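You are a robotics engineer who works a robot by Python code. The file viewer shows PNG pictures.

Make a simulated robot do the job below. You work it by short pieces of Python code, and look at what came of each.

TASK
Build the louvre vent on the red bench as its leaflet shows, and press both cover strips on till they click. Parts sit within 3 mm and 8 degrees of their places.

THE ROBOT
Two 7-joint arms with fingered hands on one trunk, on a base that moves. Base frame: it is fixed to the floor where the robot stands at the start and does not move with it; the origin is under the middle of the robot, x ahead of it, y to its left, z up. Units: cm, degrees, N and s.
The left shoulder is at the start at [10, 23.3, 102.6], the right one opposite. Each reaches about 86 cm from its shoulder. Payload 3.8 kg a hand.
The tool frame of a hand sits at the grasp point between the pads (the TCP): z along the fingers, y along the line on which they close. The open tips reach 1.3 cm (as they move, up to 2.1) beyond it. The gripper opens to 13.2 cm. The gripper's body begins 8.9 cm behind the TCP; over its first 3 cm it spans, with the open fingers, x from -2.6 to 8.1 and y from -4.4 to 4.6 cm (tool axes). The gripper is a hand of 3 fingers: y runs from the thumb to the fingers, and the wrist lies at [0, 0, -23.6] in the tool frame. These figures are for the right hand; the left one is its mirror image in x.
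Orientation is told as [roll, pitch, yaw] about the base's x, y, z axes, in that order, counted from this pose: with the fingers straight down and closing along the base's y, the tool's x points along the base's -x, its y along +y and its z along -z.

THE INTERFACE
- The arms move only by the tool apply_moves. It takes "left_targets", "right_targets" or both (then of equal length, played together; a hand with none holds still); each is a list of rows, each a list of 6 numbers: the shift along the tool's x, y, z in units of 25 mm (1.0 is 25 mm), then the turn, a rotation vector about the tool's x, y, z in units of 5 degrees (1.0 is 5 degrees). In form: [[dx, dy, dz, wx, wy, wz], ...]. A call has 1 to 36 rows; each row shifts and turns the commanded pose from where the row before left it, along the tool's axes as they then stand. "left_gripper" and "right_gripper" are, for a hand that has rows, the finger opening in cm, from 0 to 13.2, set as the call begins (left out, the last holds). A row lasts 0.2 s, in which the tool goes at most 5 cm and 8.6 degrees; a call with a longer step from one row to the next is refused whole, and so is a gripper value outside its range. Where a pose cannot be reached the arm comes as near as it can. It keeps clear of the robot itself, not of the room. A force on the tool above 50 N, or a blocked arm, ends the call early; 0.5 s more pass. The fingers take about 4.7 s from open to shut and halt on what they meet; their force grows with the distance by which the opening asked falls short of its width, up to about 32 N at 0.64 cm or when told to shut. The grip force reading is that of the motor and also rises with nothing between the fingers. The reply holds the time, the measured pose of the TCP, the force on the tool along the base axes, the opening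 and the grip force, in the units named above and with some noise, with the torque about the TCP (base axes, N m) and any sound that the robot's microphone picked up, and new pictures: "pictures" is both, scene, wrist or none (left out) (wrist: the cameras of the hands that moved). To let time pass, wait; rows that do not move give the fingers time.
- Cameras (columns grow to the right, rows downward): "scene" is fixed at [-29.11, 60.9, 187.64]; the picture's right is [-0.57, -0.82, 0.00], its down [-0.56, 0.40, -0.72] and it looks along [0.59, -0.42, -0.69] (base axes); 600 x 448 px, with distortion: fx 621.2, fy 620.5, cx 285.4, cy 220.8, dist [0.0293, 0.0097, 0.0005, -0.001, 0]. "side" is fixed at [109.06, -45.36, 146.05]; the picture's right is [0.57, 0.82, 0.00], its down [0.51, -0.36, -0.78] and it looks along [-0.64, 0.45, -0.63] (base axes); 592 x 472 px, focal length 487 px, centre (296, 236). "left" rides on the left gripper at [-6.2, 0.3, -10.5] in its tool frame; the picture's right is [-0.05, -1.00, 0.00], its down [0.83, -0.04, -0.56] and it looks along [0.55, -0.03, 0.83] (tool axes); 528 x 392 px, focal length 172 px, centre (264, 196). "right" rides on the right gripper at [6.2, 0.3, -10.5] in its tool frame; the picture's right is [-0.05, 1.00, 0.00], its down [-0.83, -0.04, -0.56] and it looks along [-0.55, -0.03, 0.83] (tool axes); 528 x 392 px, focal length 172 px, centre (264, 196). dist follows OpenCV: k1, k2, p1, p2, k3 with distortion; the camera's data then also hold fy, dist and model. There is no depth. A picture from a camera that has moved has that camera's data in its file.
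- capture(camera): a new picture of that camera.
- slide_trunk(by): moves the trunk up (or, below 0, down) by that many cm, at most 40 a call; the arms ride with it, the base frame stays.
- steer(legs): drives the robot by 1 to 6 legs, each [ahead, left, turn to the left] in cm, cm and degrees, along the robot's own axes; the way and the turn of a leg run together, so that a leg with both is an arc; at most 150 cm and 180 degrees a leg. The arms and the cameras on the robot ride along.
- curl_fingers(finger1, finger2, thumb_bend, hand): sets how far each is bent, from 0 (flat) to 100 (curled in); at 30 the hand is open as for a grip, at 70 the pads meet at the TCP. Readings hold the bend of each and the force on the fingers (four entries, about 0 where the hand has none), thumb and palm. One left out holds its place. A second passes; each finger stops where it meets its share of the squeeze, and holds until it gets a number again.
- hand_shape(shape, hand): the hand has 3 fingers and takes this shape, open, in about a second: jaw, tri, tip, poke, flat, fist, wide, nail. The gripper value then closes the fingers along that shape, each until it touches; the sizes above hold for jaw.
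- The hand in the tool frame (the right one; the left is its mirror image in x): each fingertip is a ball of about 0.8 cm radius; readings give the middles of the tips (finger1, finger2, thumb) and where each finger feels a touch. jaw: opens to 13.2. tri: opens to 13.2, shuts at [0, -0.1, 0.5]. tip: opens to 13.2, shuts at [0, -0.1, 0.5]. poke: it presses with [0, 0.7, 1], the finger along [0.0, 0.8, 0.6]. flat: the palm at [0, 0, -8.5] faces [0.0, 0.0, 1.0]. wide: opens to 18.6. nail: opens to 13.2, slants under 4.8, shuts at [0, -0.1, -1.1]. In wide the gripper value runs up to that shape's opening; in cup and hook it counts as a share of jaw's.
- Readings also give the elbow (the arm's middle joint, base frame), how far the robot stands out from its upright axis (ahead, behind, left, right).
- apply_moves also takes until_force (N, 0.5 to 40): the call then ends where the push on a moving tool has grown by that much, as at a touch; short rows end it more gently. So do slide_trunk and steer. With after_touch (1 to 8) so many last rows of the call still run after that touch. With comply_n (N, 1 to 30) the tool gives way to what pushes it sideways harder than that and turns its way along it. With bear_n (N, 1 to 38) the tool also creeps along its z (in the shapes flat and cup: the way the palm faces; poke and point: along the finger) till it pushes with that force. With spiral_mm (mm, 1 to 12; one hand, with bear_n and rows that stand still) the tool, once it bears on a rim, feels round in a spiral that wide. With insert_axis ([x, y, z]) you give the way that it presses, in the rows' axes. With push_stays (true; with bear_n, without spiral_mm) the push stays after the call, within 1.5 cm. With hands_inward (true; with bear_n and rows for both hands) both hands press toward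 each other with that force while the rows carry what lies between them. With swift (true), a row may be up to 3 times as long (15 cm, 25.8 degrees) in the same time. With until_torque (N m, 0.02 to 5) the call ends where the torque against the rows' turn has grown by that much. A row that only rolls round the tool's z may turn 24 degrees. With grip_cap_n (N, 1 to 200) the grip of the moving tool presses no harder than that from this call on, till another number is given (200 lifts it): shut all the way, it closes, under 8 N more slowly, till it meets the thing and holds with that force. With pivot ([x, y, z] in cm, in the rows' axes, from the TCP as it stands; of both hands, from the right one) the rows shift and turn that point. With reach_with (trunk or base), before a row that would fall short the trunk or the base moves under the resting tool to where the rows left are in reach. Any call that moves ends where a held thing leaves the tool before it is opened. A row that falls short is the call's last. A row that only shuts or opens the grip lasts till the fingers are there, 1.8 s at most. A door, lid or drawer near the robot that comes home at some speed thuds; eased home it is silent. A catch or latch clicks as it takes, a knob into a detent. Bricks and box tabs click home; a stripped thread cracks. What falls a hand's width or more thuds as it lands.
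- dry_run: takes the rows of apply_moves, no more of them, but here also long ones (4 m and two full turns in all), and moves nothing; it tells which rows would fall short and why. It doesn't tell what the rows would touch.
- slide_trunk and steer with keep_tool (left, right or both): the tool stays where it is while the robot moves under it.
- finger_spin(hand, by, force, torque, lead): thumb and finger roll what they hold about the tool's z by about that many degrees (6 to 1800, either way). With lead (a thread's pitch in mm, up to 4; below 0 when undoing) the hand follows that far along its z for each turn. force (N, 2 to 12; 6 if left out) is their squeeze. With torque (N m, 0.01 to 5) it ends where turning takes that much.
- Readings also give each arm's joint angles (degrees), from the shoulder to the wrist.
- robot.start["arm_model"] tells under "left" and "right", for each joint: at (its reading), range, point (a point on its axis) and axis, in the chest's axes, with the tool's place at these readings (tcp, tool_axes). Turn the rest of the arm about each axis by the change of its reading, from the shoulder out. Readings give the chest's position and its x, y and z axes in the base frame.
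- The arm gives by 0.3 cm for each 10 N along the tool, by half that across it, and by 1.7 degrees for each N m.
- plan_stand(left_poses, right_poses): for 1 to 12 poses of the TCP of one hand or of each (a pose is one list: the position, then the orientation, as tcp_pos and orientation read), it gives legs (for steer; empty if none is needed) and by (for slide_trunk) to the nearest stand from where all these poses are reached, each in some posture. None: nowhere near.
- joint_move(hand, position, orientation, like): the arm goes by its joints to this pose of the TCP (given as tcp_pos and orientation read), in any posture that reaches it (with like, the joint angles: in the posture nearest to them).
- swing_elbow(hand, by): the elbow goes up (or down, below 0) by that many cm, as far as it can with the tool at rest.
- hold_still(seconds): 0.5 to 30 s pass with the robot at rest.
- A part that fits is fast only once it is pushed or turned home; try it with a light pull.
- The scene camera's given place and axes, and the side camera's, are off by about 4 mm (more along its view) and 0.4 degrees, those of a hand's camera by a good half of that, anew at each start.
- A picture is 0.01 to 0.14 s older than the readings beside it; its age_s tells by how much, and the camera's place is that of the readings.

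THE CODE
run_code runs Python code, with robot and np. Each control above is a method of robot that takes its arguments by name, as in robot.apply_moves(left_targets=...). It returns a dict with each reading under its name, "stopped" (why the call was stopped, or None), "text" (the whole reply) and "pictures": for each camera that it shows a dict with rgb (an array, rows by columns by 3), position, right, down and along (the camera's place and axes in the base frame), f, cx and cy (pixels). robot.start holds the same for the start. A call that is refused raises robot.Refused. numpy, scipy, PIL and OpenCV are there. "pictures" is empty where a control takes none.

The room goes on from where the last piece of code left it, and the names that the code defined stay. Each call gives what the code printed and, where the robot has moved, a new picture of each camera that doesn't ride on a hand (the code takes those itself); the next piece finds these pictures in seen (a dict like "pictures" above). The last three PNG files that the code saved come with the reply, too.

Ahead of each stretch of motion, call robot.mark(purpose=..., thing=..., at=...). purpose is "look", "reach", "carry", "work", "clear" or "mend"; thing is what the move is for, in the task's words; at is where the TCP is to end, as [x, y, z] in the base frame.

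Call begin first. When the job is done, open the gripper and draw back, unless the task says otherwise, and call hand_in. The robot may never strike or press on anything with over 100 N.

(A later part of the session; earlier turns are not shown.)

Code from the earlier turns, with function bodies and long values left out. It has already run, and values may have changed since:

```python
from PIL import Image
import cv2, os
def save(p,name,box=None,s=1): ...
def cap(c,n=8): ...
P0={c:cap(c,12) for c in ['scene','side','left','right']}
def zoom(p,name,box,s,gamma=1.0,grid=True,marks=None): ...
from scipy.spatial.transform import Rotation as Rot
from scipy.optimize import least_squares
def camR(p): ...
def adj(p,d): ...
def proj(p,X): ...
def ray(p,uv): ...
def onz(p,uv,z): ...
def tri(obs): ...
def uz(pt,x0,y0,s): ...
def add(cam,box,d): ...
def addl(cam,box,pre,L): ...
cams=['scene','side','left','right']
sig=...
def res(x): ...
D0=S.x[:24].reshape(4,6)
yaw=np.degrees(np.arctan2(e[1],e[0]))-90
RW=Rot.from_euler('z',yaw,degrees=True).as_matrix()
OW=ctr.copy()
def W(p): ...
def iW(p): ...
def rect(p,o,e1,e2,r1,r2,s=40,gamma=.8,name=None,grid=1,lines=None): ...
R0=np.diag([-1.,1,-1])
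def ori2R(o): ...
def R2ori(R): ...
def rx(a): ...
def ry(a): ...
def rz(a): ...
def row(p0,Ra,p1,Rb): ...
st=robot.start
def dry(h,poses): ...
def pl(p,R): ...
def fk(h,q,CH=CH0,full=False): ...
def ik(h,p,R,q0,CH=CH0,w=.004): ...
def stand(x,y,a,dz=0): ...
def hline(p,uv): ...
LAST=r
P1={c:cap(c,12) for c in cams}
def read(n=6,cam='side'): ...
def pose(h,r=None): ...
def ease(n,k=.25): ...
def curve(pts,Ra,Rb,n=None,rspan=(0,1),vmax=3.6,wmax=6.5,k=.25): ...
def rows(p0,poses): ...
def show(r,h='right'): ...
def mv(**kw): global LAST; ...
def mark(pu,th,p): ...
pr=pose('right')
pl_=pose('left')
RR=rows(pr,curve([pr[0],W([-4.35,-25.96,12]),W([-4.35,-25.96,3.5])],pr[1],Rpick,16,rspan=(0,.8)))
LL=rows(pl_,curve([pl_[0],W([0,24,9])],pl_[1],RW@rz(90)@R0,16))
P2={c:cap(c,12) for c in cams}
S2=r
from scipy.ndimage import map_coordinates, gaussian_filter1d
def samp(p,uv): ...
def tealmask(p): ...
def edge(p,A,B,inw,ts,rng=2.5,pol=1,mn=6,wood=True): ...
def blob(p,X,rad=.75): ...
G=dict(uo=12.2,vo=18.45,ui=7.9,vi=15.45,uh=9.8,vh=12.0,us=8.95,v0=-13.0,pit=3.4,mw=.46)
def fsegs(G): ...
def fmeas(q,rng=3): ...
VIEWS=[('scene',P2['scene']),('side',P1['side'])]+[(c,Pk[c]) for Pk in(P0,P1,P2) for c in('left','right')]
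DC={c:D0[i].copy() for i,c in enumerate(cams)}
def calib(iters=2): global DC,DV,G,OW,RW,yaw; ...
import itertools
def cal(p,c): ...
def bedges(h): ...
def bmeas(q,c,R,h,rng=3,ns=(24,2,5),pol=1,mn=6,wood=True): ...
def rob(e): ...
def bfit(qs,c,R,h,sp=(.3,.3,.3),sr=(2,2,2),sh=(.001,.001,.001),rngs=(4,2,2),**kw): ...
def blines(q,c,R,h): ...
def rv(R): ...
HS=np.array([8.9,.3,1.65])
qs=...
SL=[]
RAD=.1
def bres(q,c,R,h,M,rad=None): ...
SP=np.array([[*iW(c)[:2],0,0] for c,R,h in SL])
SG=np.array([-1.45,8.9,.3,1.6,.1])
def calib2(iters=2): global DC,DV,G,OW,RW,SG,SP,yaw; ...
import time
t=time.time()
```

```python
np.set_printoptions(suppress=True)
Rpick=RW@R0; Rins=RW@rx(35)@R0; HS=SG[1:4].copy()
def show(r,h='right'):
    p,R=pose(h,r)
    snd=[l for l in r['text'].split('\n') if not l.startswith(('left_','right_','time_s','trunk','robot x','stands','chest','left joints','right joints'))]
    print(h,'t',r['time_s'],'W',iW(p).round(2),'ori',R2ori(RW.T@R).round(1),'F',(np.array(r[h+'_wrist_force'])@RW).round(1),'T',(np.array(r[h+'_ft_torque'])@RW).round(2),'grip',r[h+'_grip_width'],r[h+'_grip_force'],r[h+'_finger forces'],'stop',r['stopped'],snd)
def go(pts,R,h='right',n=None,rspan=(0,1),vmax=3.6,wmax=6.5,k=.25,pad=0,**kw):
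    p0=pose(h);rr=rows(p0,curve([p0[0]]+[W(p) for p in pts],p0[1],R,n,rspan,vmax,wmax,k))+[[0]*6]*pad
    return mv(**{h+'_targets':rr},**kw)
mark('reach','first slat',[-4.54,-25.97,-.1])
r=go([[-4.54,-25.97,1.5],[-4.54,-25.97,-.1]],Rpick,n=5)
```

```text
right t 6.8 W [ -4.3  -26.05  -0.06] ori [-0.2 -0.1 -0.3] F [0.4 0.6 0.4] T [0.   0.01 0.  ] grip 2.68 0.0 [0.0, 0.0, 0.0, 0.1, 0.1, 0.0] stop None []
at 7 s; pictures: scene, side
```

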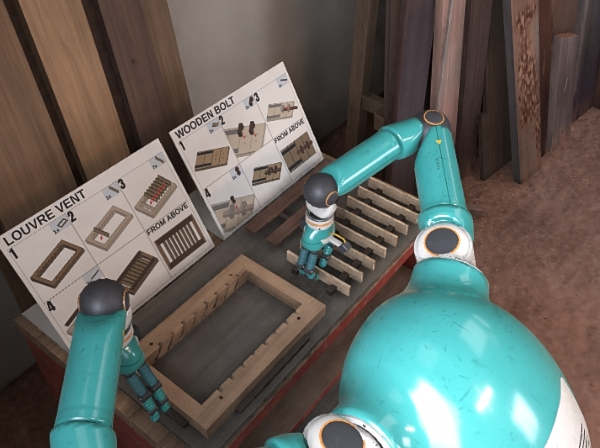

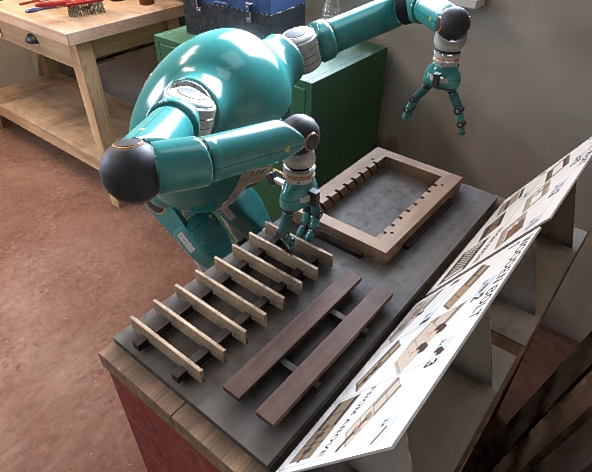

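```python
def app(c,rr):
    p,R=c
    for w in rr: p=p+R@np.array(w[:3])*2.5;R=R@Rot.from_rotvec(np.radians(np.array(w[3:])*5.)).as_matrix()
    return p,R
p2=pose('right',S2)
CMD={'right':app(app(pr,RR),[row(*p2,W([-4.54,-25.97,-.1]),Rpick)]),'left':app(pl_,LL)}
def mv(**kw):
    global LAST
    LAST=robot.apply_moves(**kw)
    for h in ('left','right'):
        if h+'_targets' in kw:
            show(LAST,h)
            CMD[h]=app(CMD[h],kw[h+'_targets'])
            print('   cmd',iW(CMD[h][0]).round(2),R2ori(RW.T@CMD[h][1]).round(1))
            if LAST['stopped']: CMD[h]=pose(h)
    return LAST
def go(pts,R,h='right',n=None,rspan=(0,1),vmax=3.6,wmax=6.5,k=.25,pad=0,pre=0,**kw):
    p0=CMD[h];rr=[[0]*6]*pre+rows(p0,curve([p0[0]]+[W(p) for p in pts],p0[1],R,n,rspan,vmax,wmax,k))+[[0]*6]*pad
    return mv(**{h+'_targets':rr},**kw)
print(iW(CMD['right'][0]))
r=go([[-4.4,-26.04,-.18]],Rpick,n=2,pad=5,right_gripper=0,grip_cap_n=16)
print(r['right_fingertips'])
def inhand(n=6,cams_=('right',),z0=1.45,x0=0):
    p,R=pose('right');qs=[cal(cap(c,n),c) for c in cams_]
    c,Rs,h,sd,inf=bfit(qs,p+R@[x0,-.05,z0],R@R0,HS,sr=(4,2,2))
    print('slat W',iW(c).round(2),Rot.from_matrix(RW.T@Rs).as_euler('xyz',degrees=True).round(2),'in hand',(R.T@(c-p)).round(2),rv((R@R0).T@Rs).round(2),'sd',sd[:6].round(2),inf)
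    return c,Rs,qs
c,Rs,qs=inhand(cams_=('right','side'))
zoom(qs[0],'a.png',(150,0,400,260),4,.9,marks=blines(qs[0],c,Rs,HS))
```

```text
[ -4.24032795 -26.21891871  -0.20673616]
right t 8.4 W [ -4.41 -25.74   0.03] ori [-0.2 -0.2 -0.3] F [ 0.4 -0.4 -0.1] T [-0.02 -0.   -0.01] grip 0.45 15.4 [6.2, 6.3, 0.0, 0.0, 13.1, 0.1] stop None []
   cmd [ -4.4  -26.04  -0.18] [-0.  0.  0.]
[[1.16, 0.91, 0.39], [-1.19, 0.93, 0.41], [-0.06, -0.86, 0.23]]
slat W [ -4.58 -25.86  -1.42] [-4.3  -0.5   0.15] in hand [ 0.17 -0.11  1.45] [-4.1  -0.31  0.39] sd [0.06 0.01 0.05 0.3  0.42 0.06] [(39, 0.11), (14, 0.08)]
at 8 s; pictures: scene, side, a.png
```

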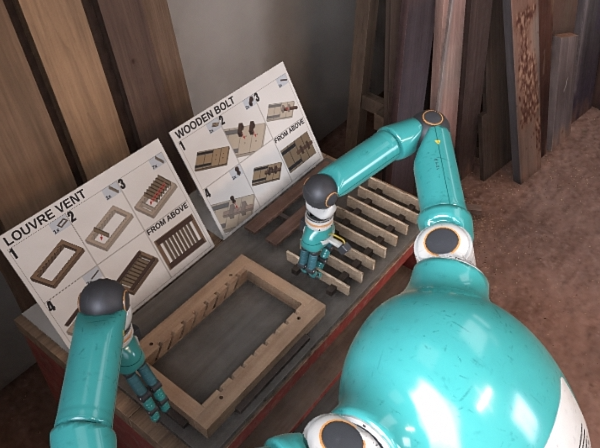

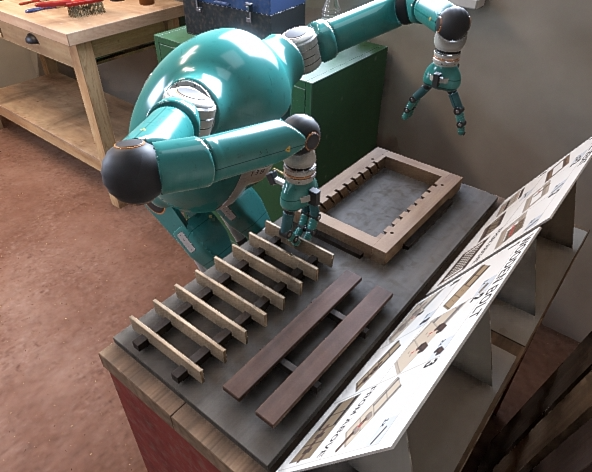

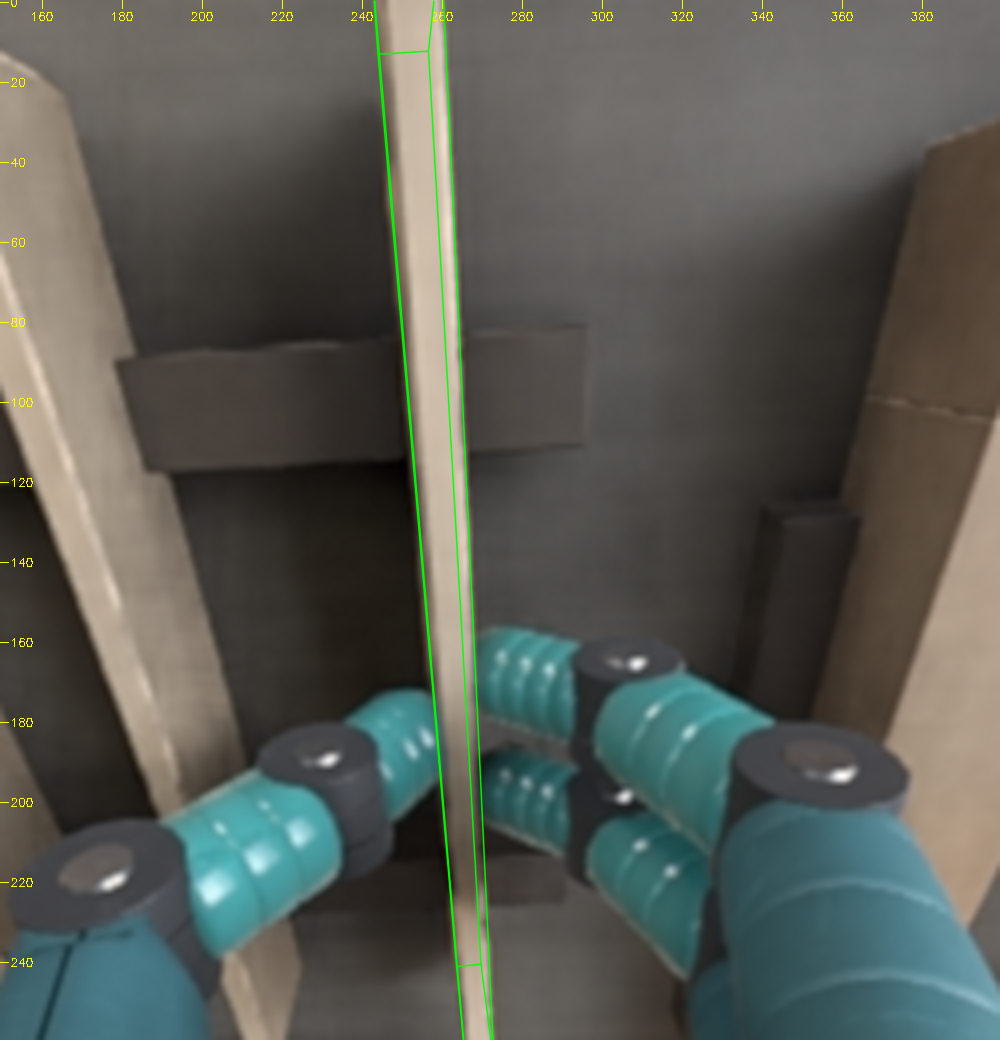

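```python
DD=rx(35)@[0,0,-1.];NN=rx(35)@[0,1.,0];SV=G['v0']+G['pit']*np.arange(8)
def setrel(c,Rs):
    global REL
    p,R=pose('right');REL=(R.T@(c-p),R.T@Rs)
setrel(c,Rs);REL=(REL[0],R0@rx(-4.5)@rz(.3))
def handfor(k,depth,du=0,dn=0,ang=35):
    Rs=RW@rx(ang);b=W(np.array([du,SV[k],0])+DD*depth+NN*dn);c=b+Rs@[0,0,HS[2]]
    R=Rs@REL[1].T;return iW(c-R@REL[0]),R
p1,R1=handfor(7,-1.2);p0=iW(CMD['right'][0]);print(p1,R2ori(RW.T@R1))
pts=[p0+[0,0,3],p0+[0,0,7.5],p1-DD*4.5,p1]
rr=rows(CMD['right'],curve([CMD['right'][0]]+[W(p) for p in pts],CMD['right'][1],R1,rspan=(.12,.85)))
print(len(rr),robot.dry_run(right_targets=rr)['text'])
mark('carry','first slat',handfor(7,2.8)[0])
r=mv(right_targets=rr+[[0]*6]*2);print(r['right_fingertips'],r['right_joint angles'])
def ffit(q):
    d=np.zeros(6)
    for rng in (4,2):
        M,H=fmeas(adj(q,d),rng);S=fsegs(G);A=np.array([s[1] for s in S]);B=np.array([s[2] for s in S]);j=M[:,0].astype(int);X=W(A[j]+(B[j]-A[j])*M[:,1:2])
        def f(d):
            a=adj(q,d);return np.r_[rob(((proj(a,X)-M[:,2:4])*M[:,4:6]).sum(1)/(.4 if rng<3 else 1)),rob(np.ravel([(proj(a,W([i*G['uh'],k*G['vh'],0]))-uv)/.3 for i,k,uv in H])),d/[.08,.08,.08,.1,.1,.1]]
        d=least_squares(f,d).x
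    return adj(q,d),d,len(M)
def look(k,cams_=('right','left','side','scene'),n=6,pic=True):
    global QS
    p,R=pose('right');QS=[]
    for cn in cams_:
        q,d,m=ffit(cal(cap(cn,n),cn));QS.append(q)
        if cn in('right','left'):print('  ',cn,d.round(2),m)
    c,Rs,h,sd,inf=bfit(QS,p+R@REL[0],R@REL[1],HS,sr=(4,2,2))
    print('slat ori',Rot.from_matrix(RW.T@Rs).as_euler('xyz',degrees=True).round(2),'in hand',(R.T@(c-p)).round(2),rv((R@R0).T@Rs).round(2),'sd',sd[:6].round(2),inf)
    for s in(-1,1):
        e=iW(c+Rs@[s*HS[0],0,-HS[2]])-[s*HS[0],SV[k],0];print('   end',s,'du %.3f dn %.3f depth %.2f'%(e[0],e@NN,e@DD))
    if pic:
        zoom(QS[0],'a.png',(150,0,400,300),4,.9,marks=blines(QS[0],c,Rs,HS))
        zoom(QS[1],'b.png',(170,180,360,330),6,.9,marks=blines(QS[1],c,Rs,HS))
    return c,Rs
c,Rs=look(7)
zoom(QS[0],'c.png',(0,0,528,392),2,.9)
```

```text
[0.16954371 8.40741841 3.46807327] [39.49963098  0.1720724  -0.24574635]
16 every row is in reach
right fingertips at the last pose, as now bent (base frame): [[38.3, 35.6, 85.9], [40.6, 36.3, 85.9], [39.9, 34.5, 84.9]]
right t 9.8 W [ -3.87 -22.24   6.62] ori [ 4.2  0.2 -0.1] F [-0.   0.6 -0.5] T [0. 0. 0.] grip 0.02 13.8 [0.0, 0.0, 0.1, 0.0, 0.1, 0.0] stop stopped in row 5 (right hand): the held thing left the tool; the commanded pose is now the measured one ['stopped in row 5 (right hand): the held thing left the tool; the commanded pose is now the measured one']
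   cmd [0.17 8.41 3.47] [39.5  0.2 -0.2]
[[1.27, 0.37, 0.35], [-1.15, 0.4, 0.25], [-0.04, -0.19, 0.09]] [117.9, 90.2, -65.4, 133.6, 110.8, -88.1, -9.2]
   right [ 0.01  0.03 -0.03  0.08 -0.04 -0.01] 107
   left [ 0.01 -0.    0.02 -0.01 -0.04  0.01] 140
slat ori [-4.12 -0.24 -0.25] in hand [-0.07  0.55  1.98] [-8.32 -0.44 -0.19] sd [0.08 0.04 0.03 1.16 0.36 0.36] [(0, 0), (0, 0), (23, 0.03), (21, 0.06)]
   end -1 du -3.799 dn -24.829 depth -21.12
   end 1 du -3.800 dn -24.850 depth -21.23
at 10 s; pictures: scene, side, a.png, b.png, c.png
```

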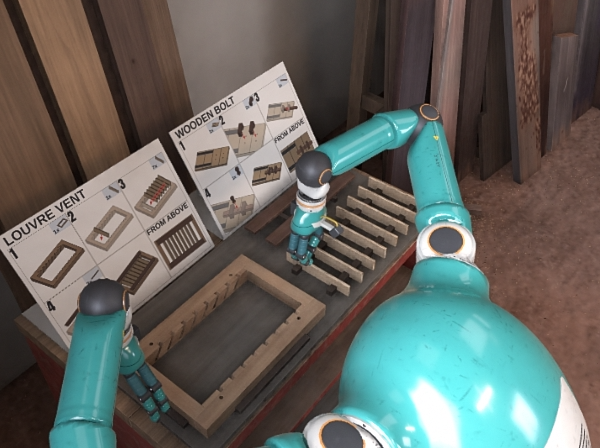

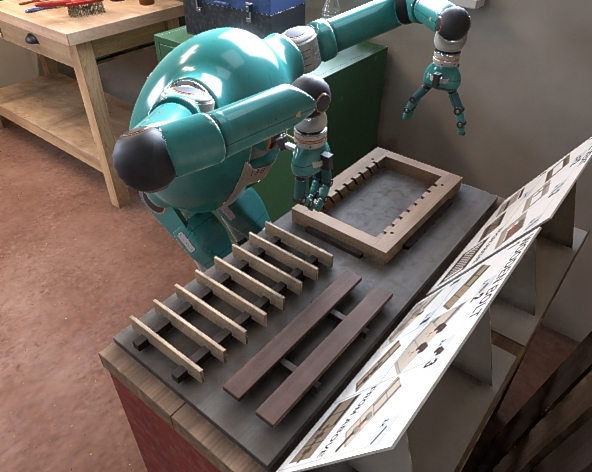

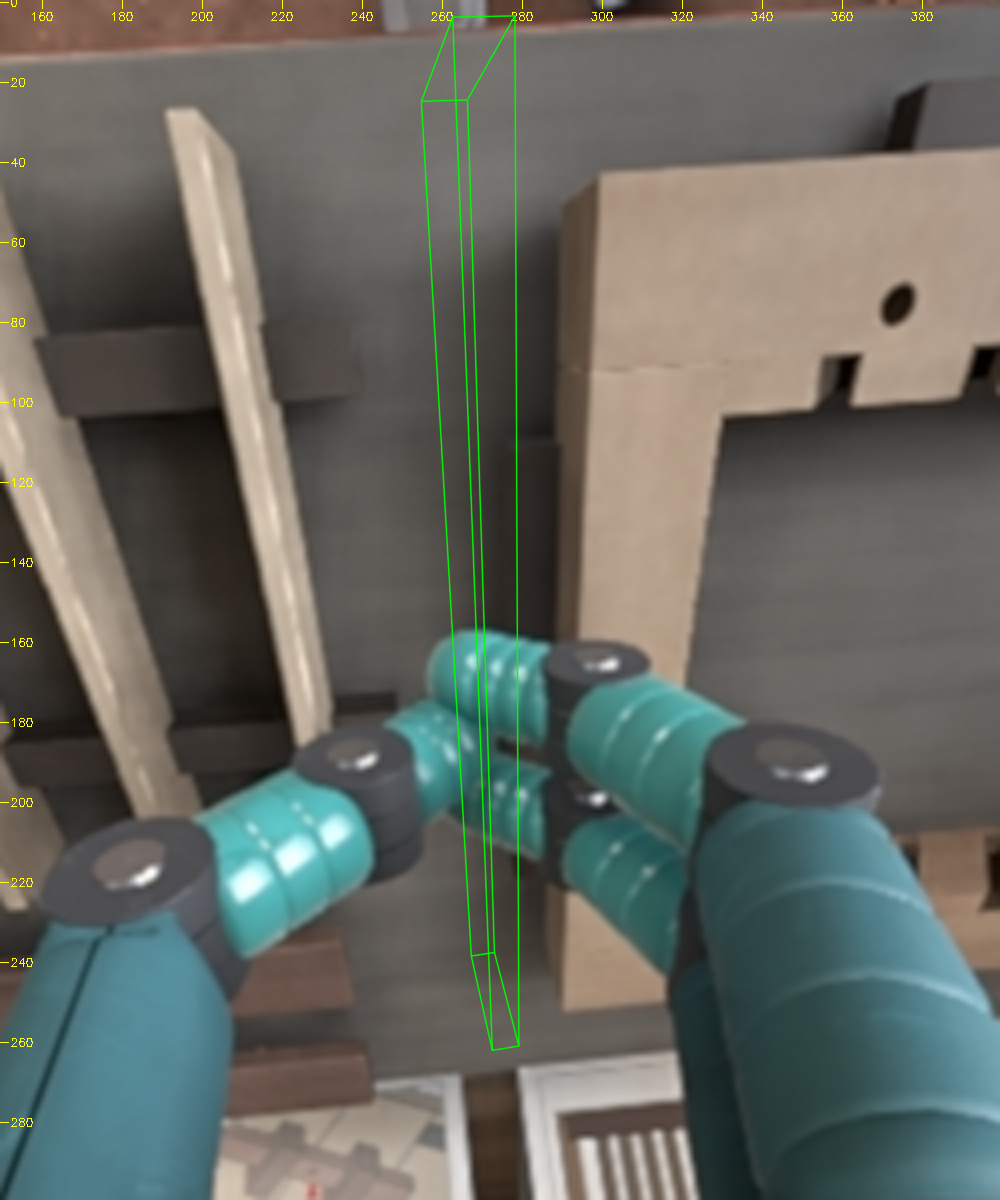

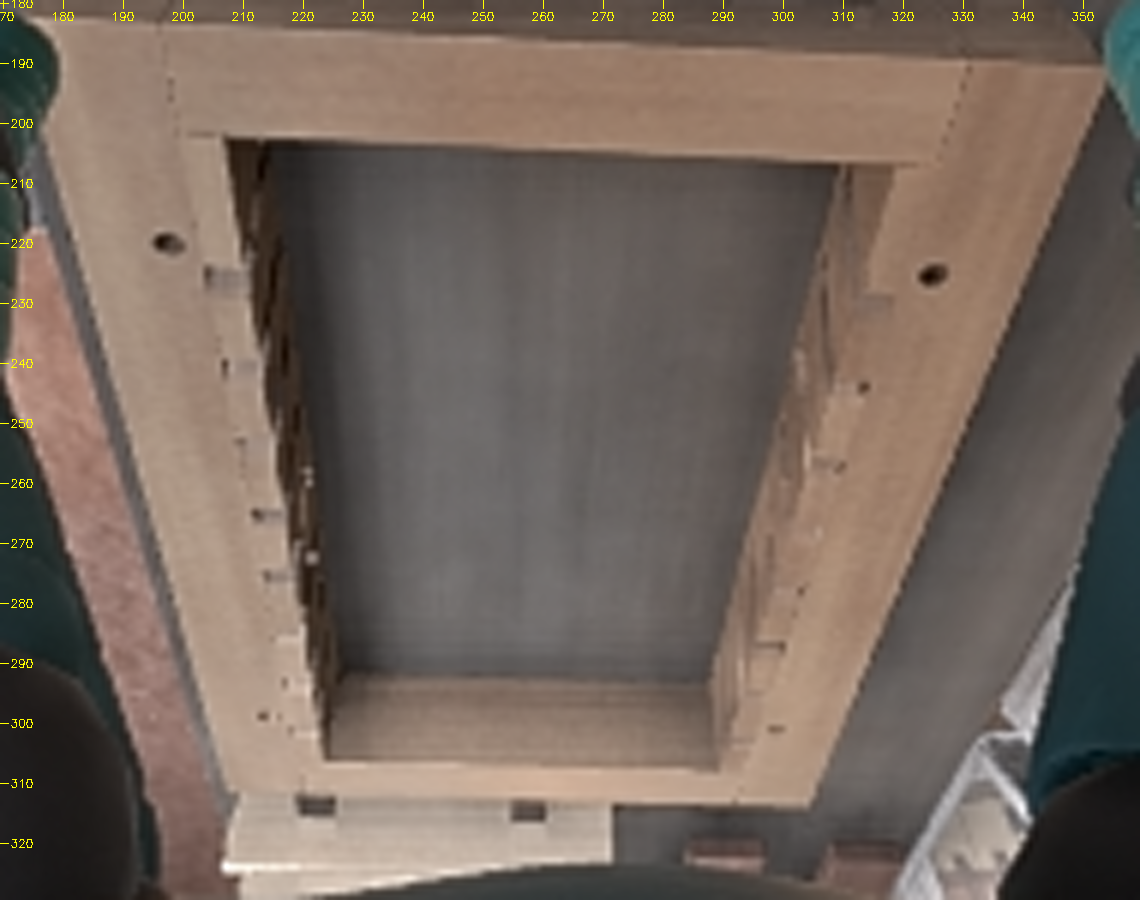

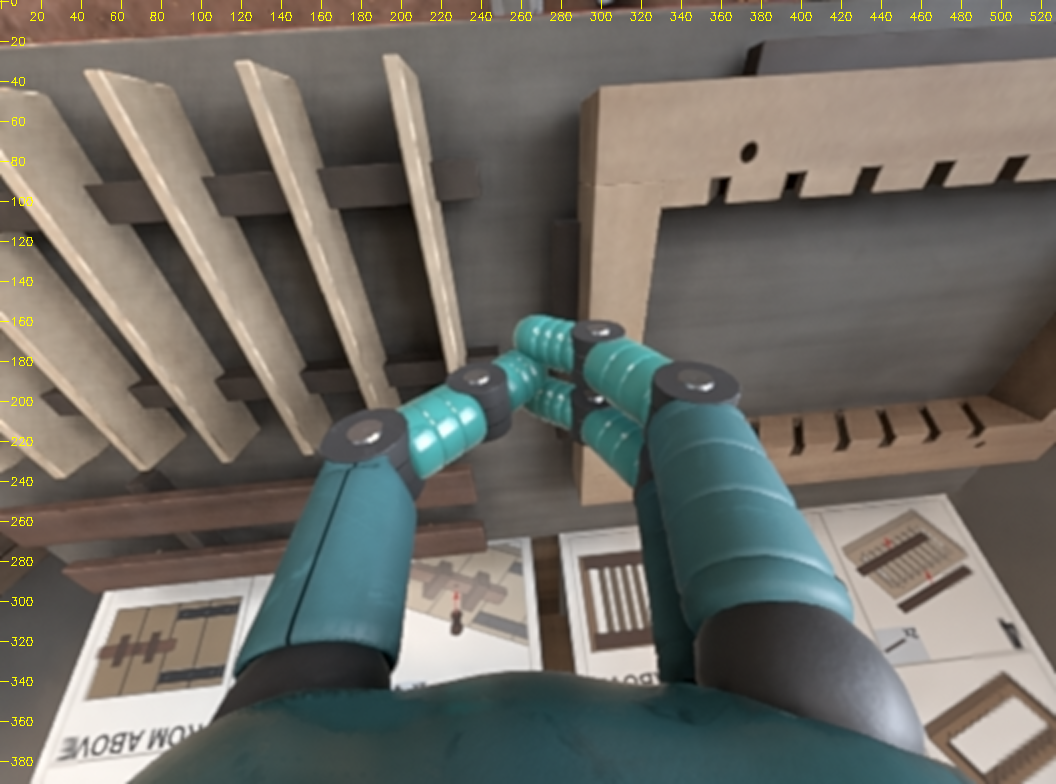

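```python
def tipc(q,r,h='right',rad=.8):
    p,R=pose(h,r);out=[]
    for t in r[h+'_fingertips']:
        X=p+R@t;d=X-q['position'];d/=np.linalg.norm(d);a=np.cross(d,q['down']);a/=np.linalg.norm(a);b=np.cross(d,a)
        th=np.linspace(0,2*np.pi,30)[:,None];out.append(proj(q,X+rad*(np.cos(th)*a+np.sin(th)*b)))
    return out
q=cal(P0['right'],'right');zoom(q,'t1.png',(130,140,400,215),4,marks=tipc(q,st))
q=cal(P2['right'],'right');zoom(q,'t2.png',(130,140,400,215),4,marks=tipc(q,S2))
zoom(QS[0],'t3.png',(130,140,400,215),4,marks=tipc(QS[0],LAST))
Image.fromarray(np.vstack([np.array(Image.open(f't{i}.png')) for i in(1,2,3)])).save('a.png')
q=cal(P2['side'],'side');zoom(q,'t1.png',(265,185,335,255),8,marks=tipc(q,S2))
zoom(qs[1],'t2.png',(265,185,335,255),8)
Image.fromarray(np.hstack([np.array(Image.open(f't{i}.png')) for i in(1,2)])).save('b.png')
q=cal(P2['scene'],'scene');zoom(q,'t1.png',(285,225,355,295),8,marks=tipc(q,S2))
zoom(seen['scene'],'t2.png',(275,215,345,285),8,marks=tipc(q,LAST))
Image.fromarray(np.hstack([np.array(Image.open(f't{i}.png')) for i in(1,2)])).save('c.png')
for f in ('t1','t2','t3'):os.remove(f+'.png')
for i in(0,1):
    c,R,h,sd,inf=bfit([QS[0],QS[2],QS[3]],W([-4.54,-26.03-5*i,-1.44]),RW,HS);print(iW(c).round(2),rv(RW.T@R).round(1),inf)
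```

```text
[ -4.4  -26.01  -1.46] [-0.5 -0.1 -0.2] [(44, 0.08), (40, 0.08), (41, 0.1)]
[ -4.53 -31.02  -1.45] [-0.2  0.1 -0. ] [(45, 0.1), (47, 0.09), (38, 0.06)]
at 10 s; pictures: a.png, b.png, c.png
```

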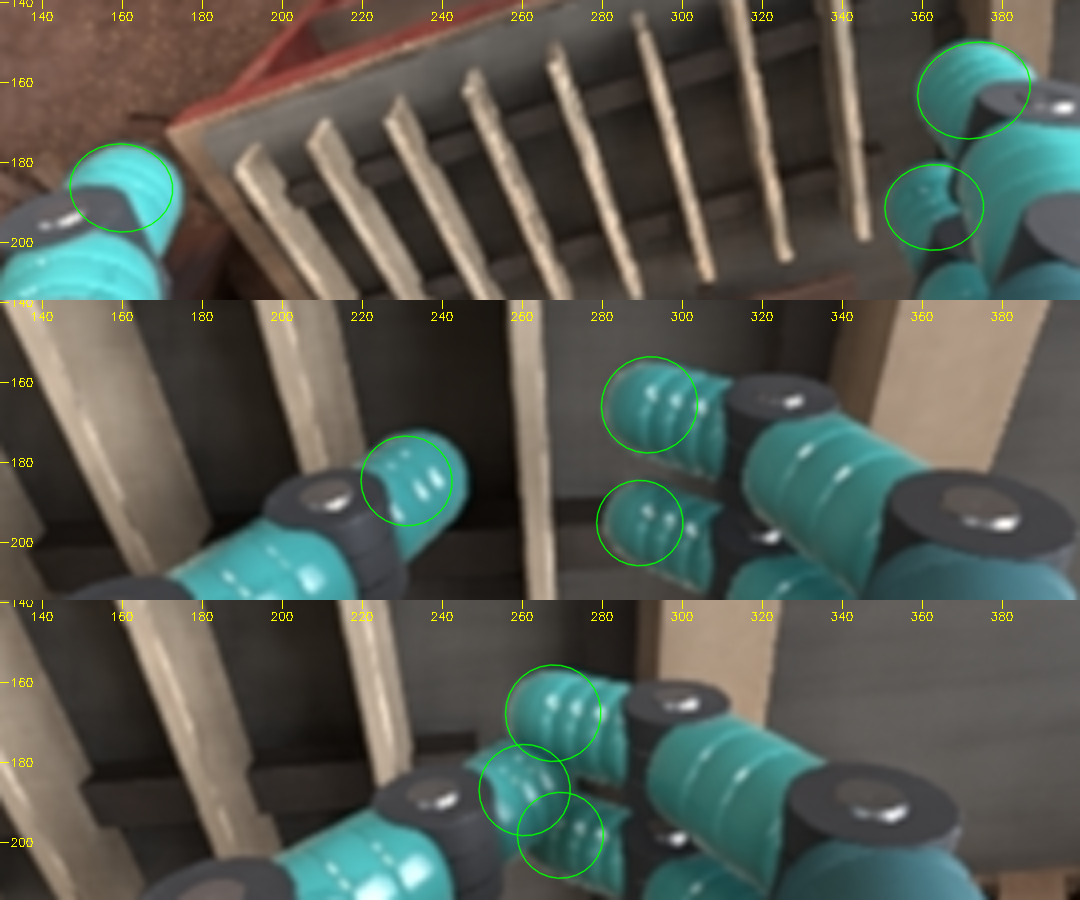

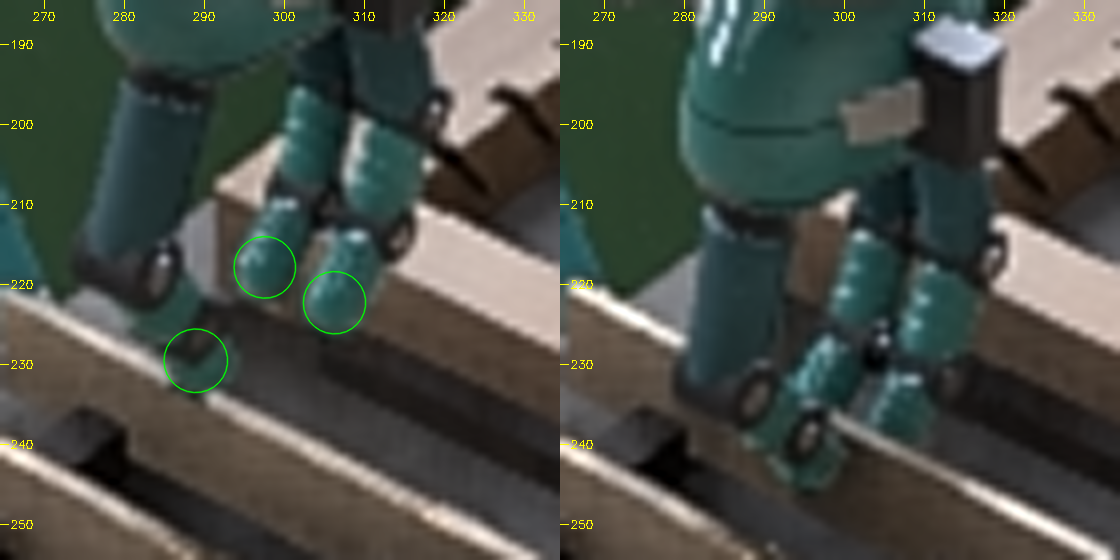

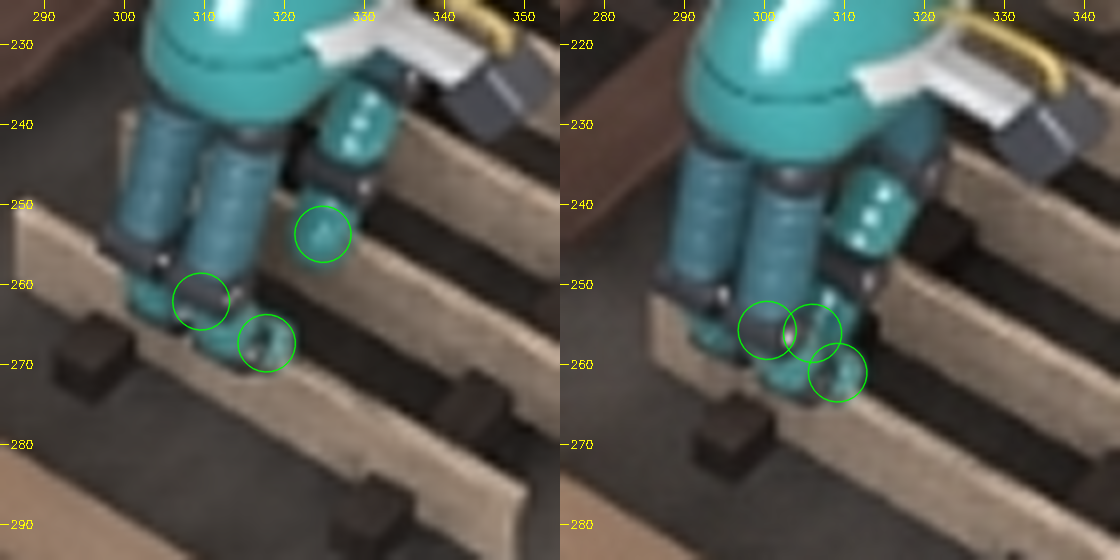

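```python
mark('mend','first slat',[-4.4,-26.05,-.8])
r=go([[-4.4,-26.05,4.5],[-4.4,-26.05,2],[-4.4,-26.05,-.85]],Rpick,n=8,rspan=(0,.6),pad=2,right_gripper=2.4)
print(r['right_fingertips'],r['chest position'],r['robot x, y, heading'])
```

```text
right t 12.0 W [ -4.47 -25.86  -0.83] ori [ 0.3  0.  -0.1] F [-0.7  0.4  0.1] T [ 0.03 -0.02 -0.01] grip 2.39 0.1 [0.0, 0.0, 0.1, 0.1, 0.0, 0.0] stop None []
   cmd [ -4.4  -26.05  -0.85] [0. 0. 0.]
[[1.18, 2.06, 0.51], [-1.2, 2.07, 0.47], [-0.02, -2.07, 0.4]] [5.67, 9.68, 101.83] [0.91, 7.71, 24.8]
at 12 s; pictures: scene, side
```

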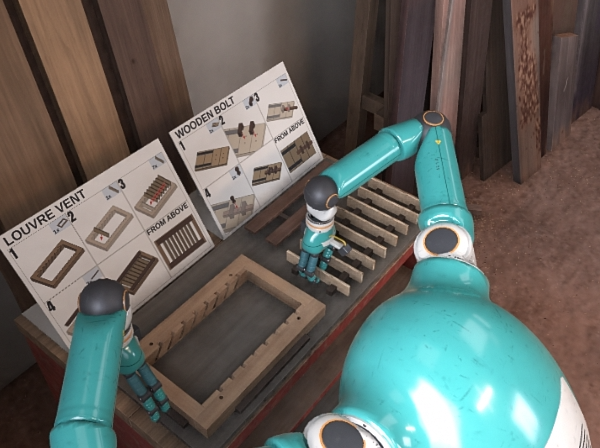

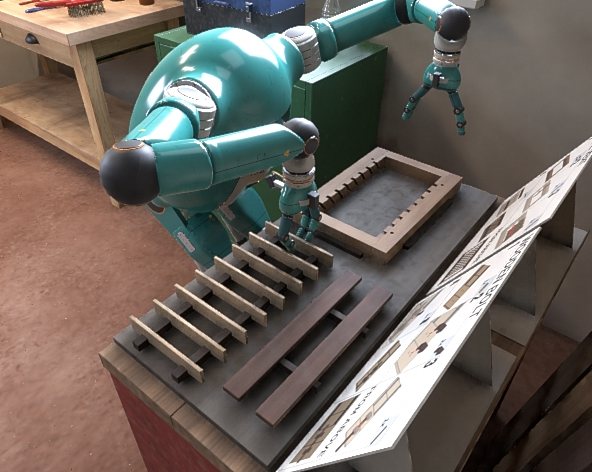

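```python
def cw(h='right'):return iW(CMD[h][0])
def mw(h='right'):return iW(pose(h)[0])
r=go([cw()+[0,-.17,0]],Rpick,n=1,pad=4,right_gripper=0,grip_cap_n=14)
print(r['right_fingertips'])
c,Rs,qs=inhand(cams_=('right','side','scene'),z0=.65);setrel(c,Rs)
mark('carry','first slat',handfor(7,2.8)[0])
r=go([cw()+[0,0,4]],Rpick,n=5)
print(r['right_fingertips'])
c,Rs,qs=inhand(cams_=('right','side','scene'),z0=.65)
zoom(qs[0],'a.png',(150,0,400,300),3,.9,marks=blines(qs[0],c,Rs,HS))
zoom(qs[1],'b.png',(250,180,360,270),8,.9,marks=blines(qs[1],c,Rs,HS))
```

```text
right t 13.5 W [ -4.45 -26.07  -0.81] ori [ 0.3  0.  -0.1] F [ 0.4 -0.  -0.9] T [0.   0.01 0.  ] grip 0.17 14.0 [6.5, 6.3, 0.1, 0.0, 11.9, 0.1] stop None []
   cmd [ -4.4  -26.22  -0.85] [0. 0. 0.]
[[1.22, 0.84, 0.58], [-1.18, 0.9, 0.45], [0.07, -0.95, 0.25]]
slat W [ -4.36 -26.15  -1.47] [ 0.44 -0.63  0.09] in hand [-0.09 -0.08  0.66] [ 0.14 -0.63  0.15] sd [0.04 0.02 0.03 0.76 0.22 0.06] [(42, 0.3), (14, 0.21), (37, 0.17)]
right t 14.8 W [ -4.33 -26.09   3.21] ori [ 0.3  0.  -0.1] F [ 0.1  1.1 -1.1] T [-0.01 -0.02  0.  ] grip 0.27 14.0 [7.1, 6.5, 0.0, 0.0, 13.6, 0.0] stop None []
   cmd [ -4.4  -26.22   3.15] [0. 0. 0.]
[[1.13, 0.75, 0.5], [-1.24, 0.81, 0.48], [0.05, -1.01, 0.39]]
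slat W [ -4.33 -26.11   2.56] [-2.24 -0.46  0.36] in hand [-0.   -0.02  0.65] [-2.54 -0.46  0.41] sd [0.03 0.01 0.02 0.32 0.23 0.07] [(38, 0.25), (16, 0.16), (40, 0.16)]
at 15 s; pictures: scene, side, a.png, b.png
```

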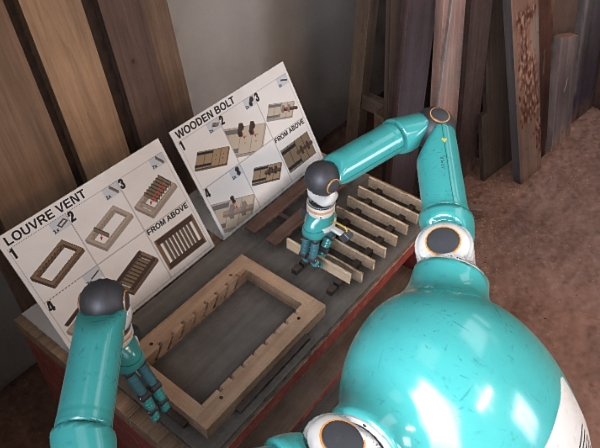

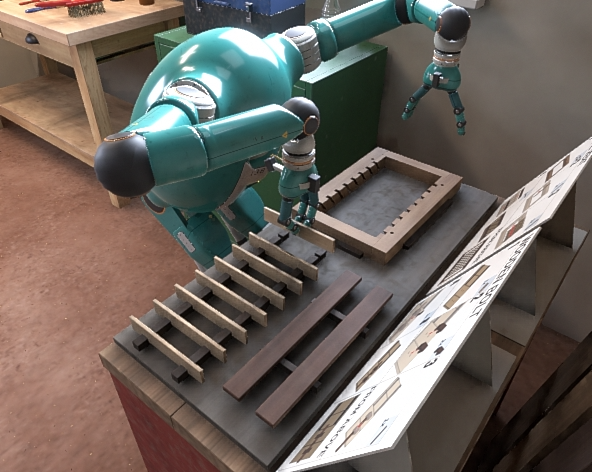

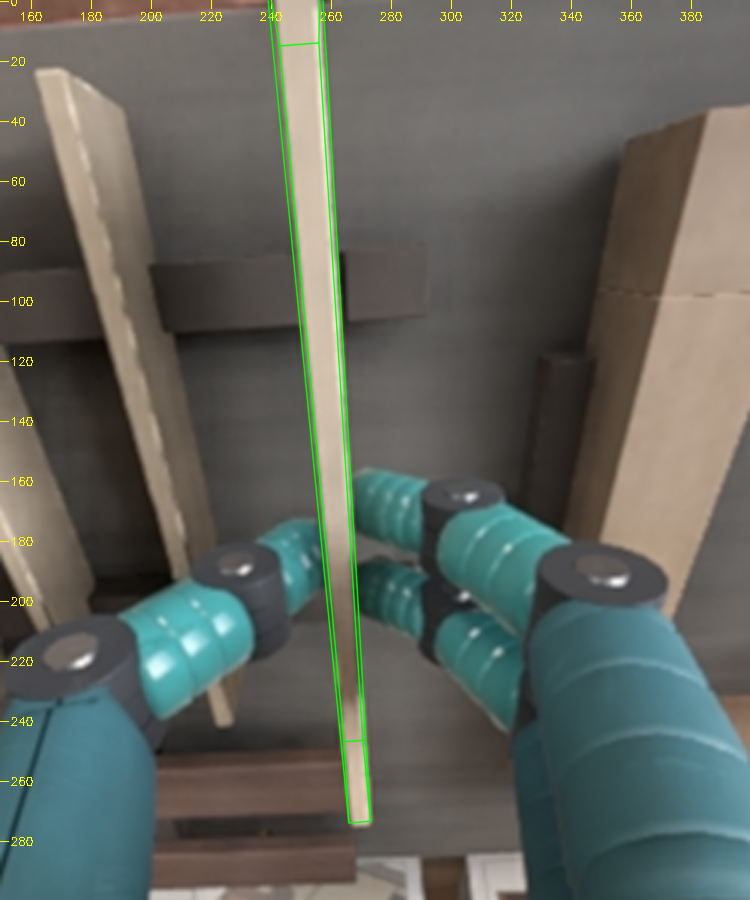

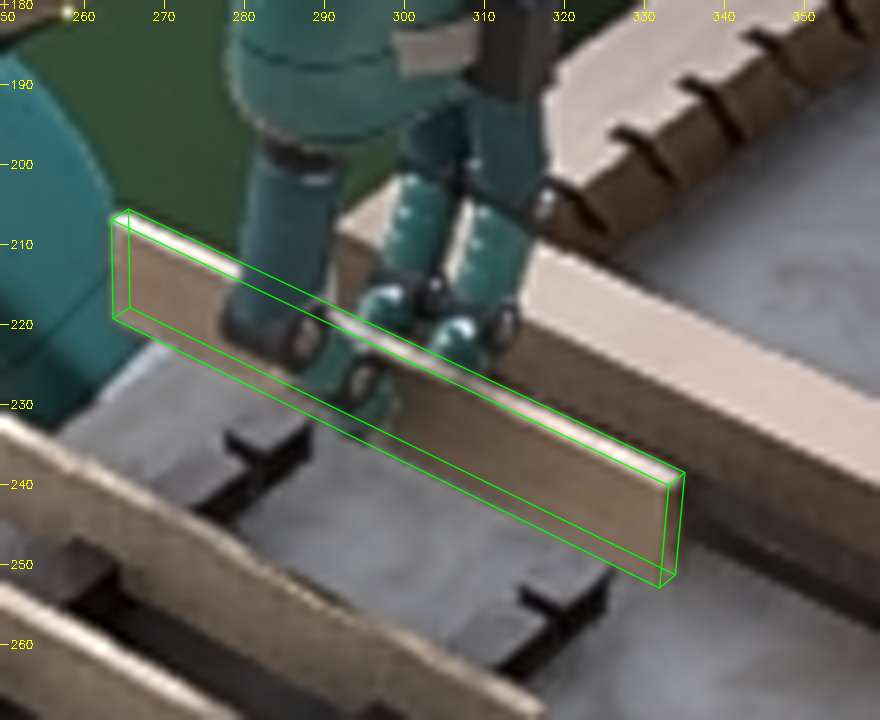

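```python
_bres=bres
def bres(q,c,R,h,M,rad=None): return _bres(q,c,R,h,M,rad)-.45
HS=np.array([8.87,.265,1.51]);RAD=.08
c,Rs,h,sd,inf=bfit(qs,c,Rs,HS,sr=(4,2,2),sh=(.1,.1,.1));print(h,sd.round(2),inf,rv(RW.T@Rs))
setrel(c,Rs)
p1,R1=handfor(7,-1.0);p0=cw();print(p1,R2ori(RW.T@R1))
r=go([p0+[0,1,3],p1-DD*4,p1],R1,rspan=(0,.85),pad=2);print(r['right_fingertips'],r['right_joint angles'])
c,Rs=look(7)
zoom(QS[0],'c.png',(0,0,528,392),2,.9)
```

```text
[8.76969789 0.26863918 1.47639921] [0.04 0.04 0.06 1.73 0.23 0.05 0.03 0.   0.06] [(39, 0.15), (16, 0.15), (39, 0.1)] [-3.358265   -0.51276511  0.38656614]
[0.00713391 9.00992116 2.57444417] [38.65776072  0.67768004 -0.04875467]
right t 18.1 W [-0.02  9.15  2.71] ori [38.8  0.6  0. ] F [ 0.4 -0.2  0.5] T [ 0.02  0.01 -0.01] grip 0.27 13.7 [7.0, 6.4, 0.0, 0.0, 13.6, 0.0] stop None []
   cmd [0.01 9.01 2.57] [38.7  0.7 -0. ]
[[1.13, 0.75, 0.5], [-1.24, 0.81, 0.48], [0.05, -1.01, 0.39]] [112.0, 50.3, -69.3, 112.3, 87.0, -54.1, 6.5]
   right [-0.09 -0.   -0.05  0.03 -0.02  0.02] 65
   left [ 0.01  0.01  0.01 -0.   -0.03  0.02] 114
slat ori [35.86 -0.16  0.25] in hand [-0.06  0.    0.64] [-2.94 -0.48  0.63] sd [0.02 0.01 0.01 0.54 0.09 0.06] [(38, 0.2), (54, 0.15), (21, 0.14), (44, 0.09)]
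   end -1 du 0.033 dn 0.186 depth -1.04
   end 1 du 0.033 dn 0.278 depth -1.04
at 18 s; pictures: scene, side, a.png, b.png, c.png
```

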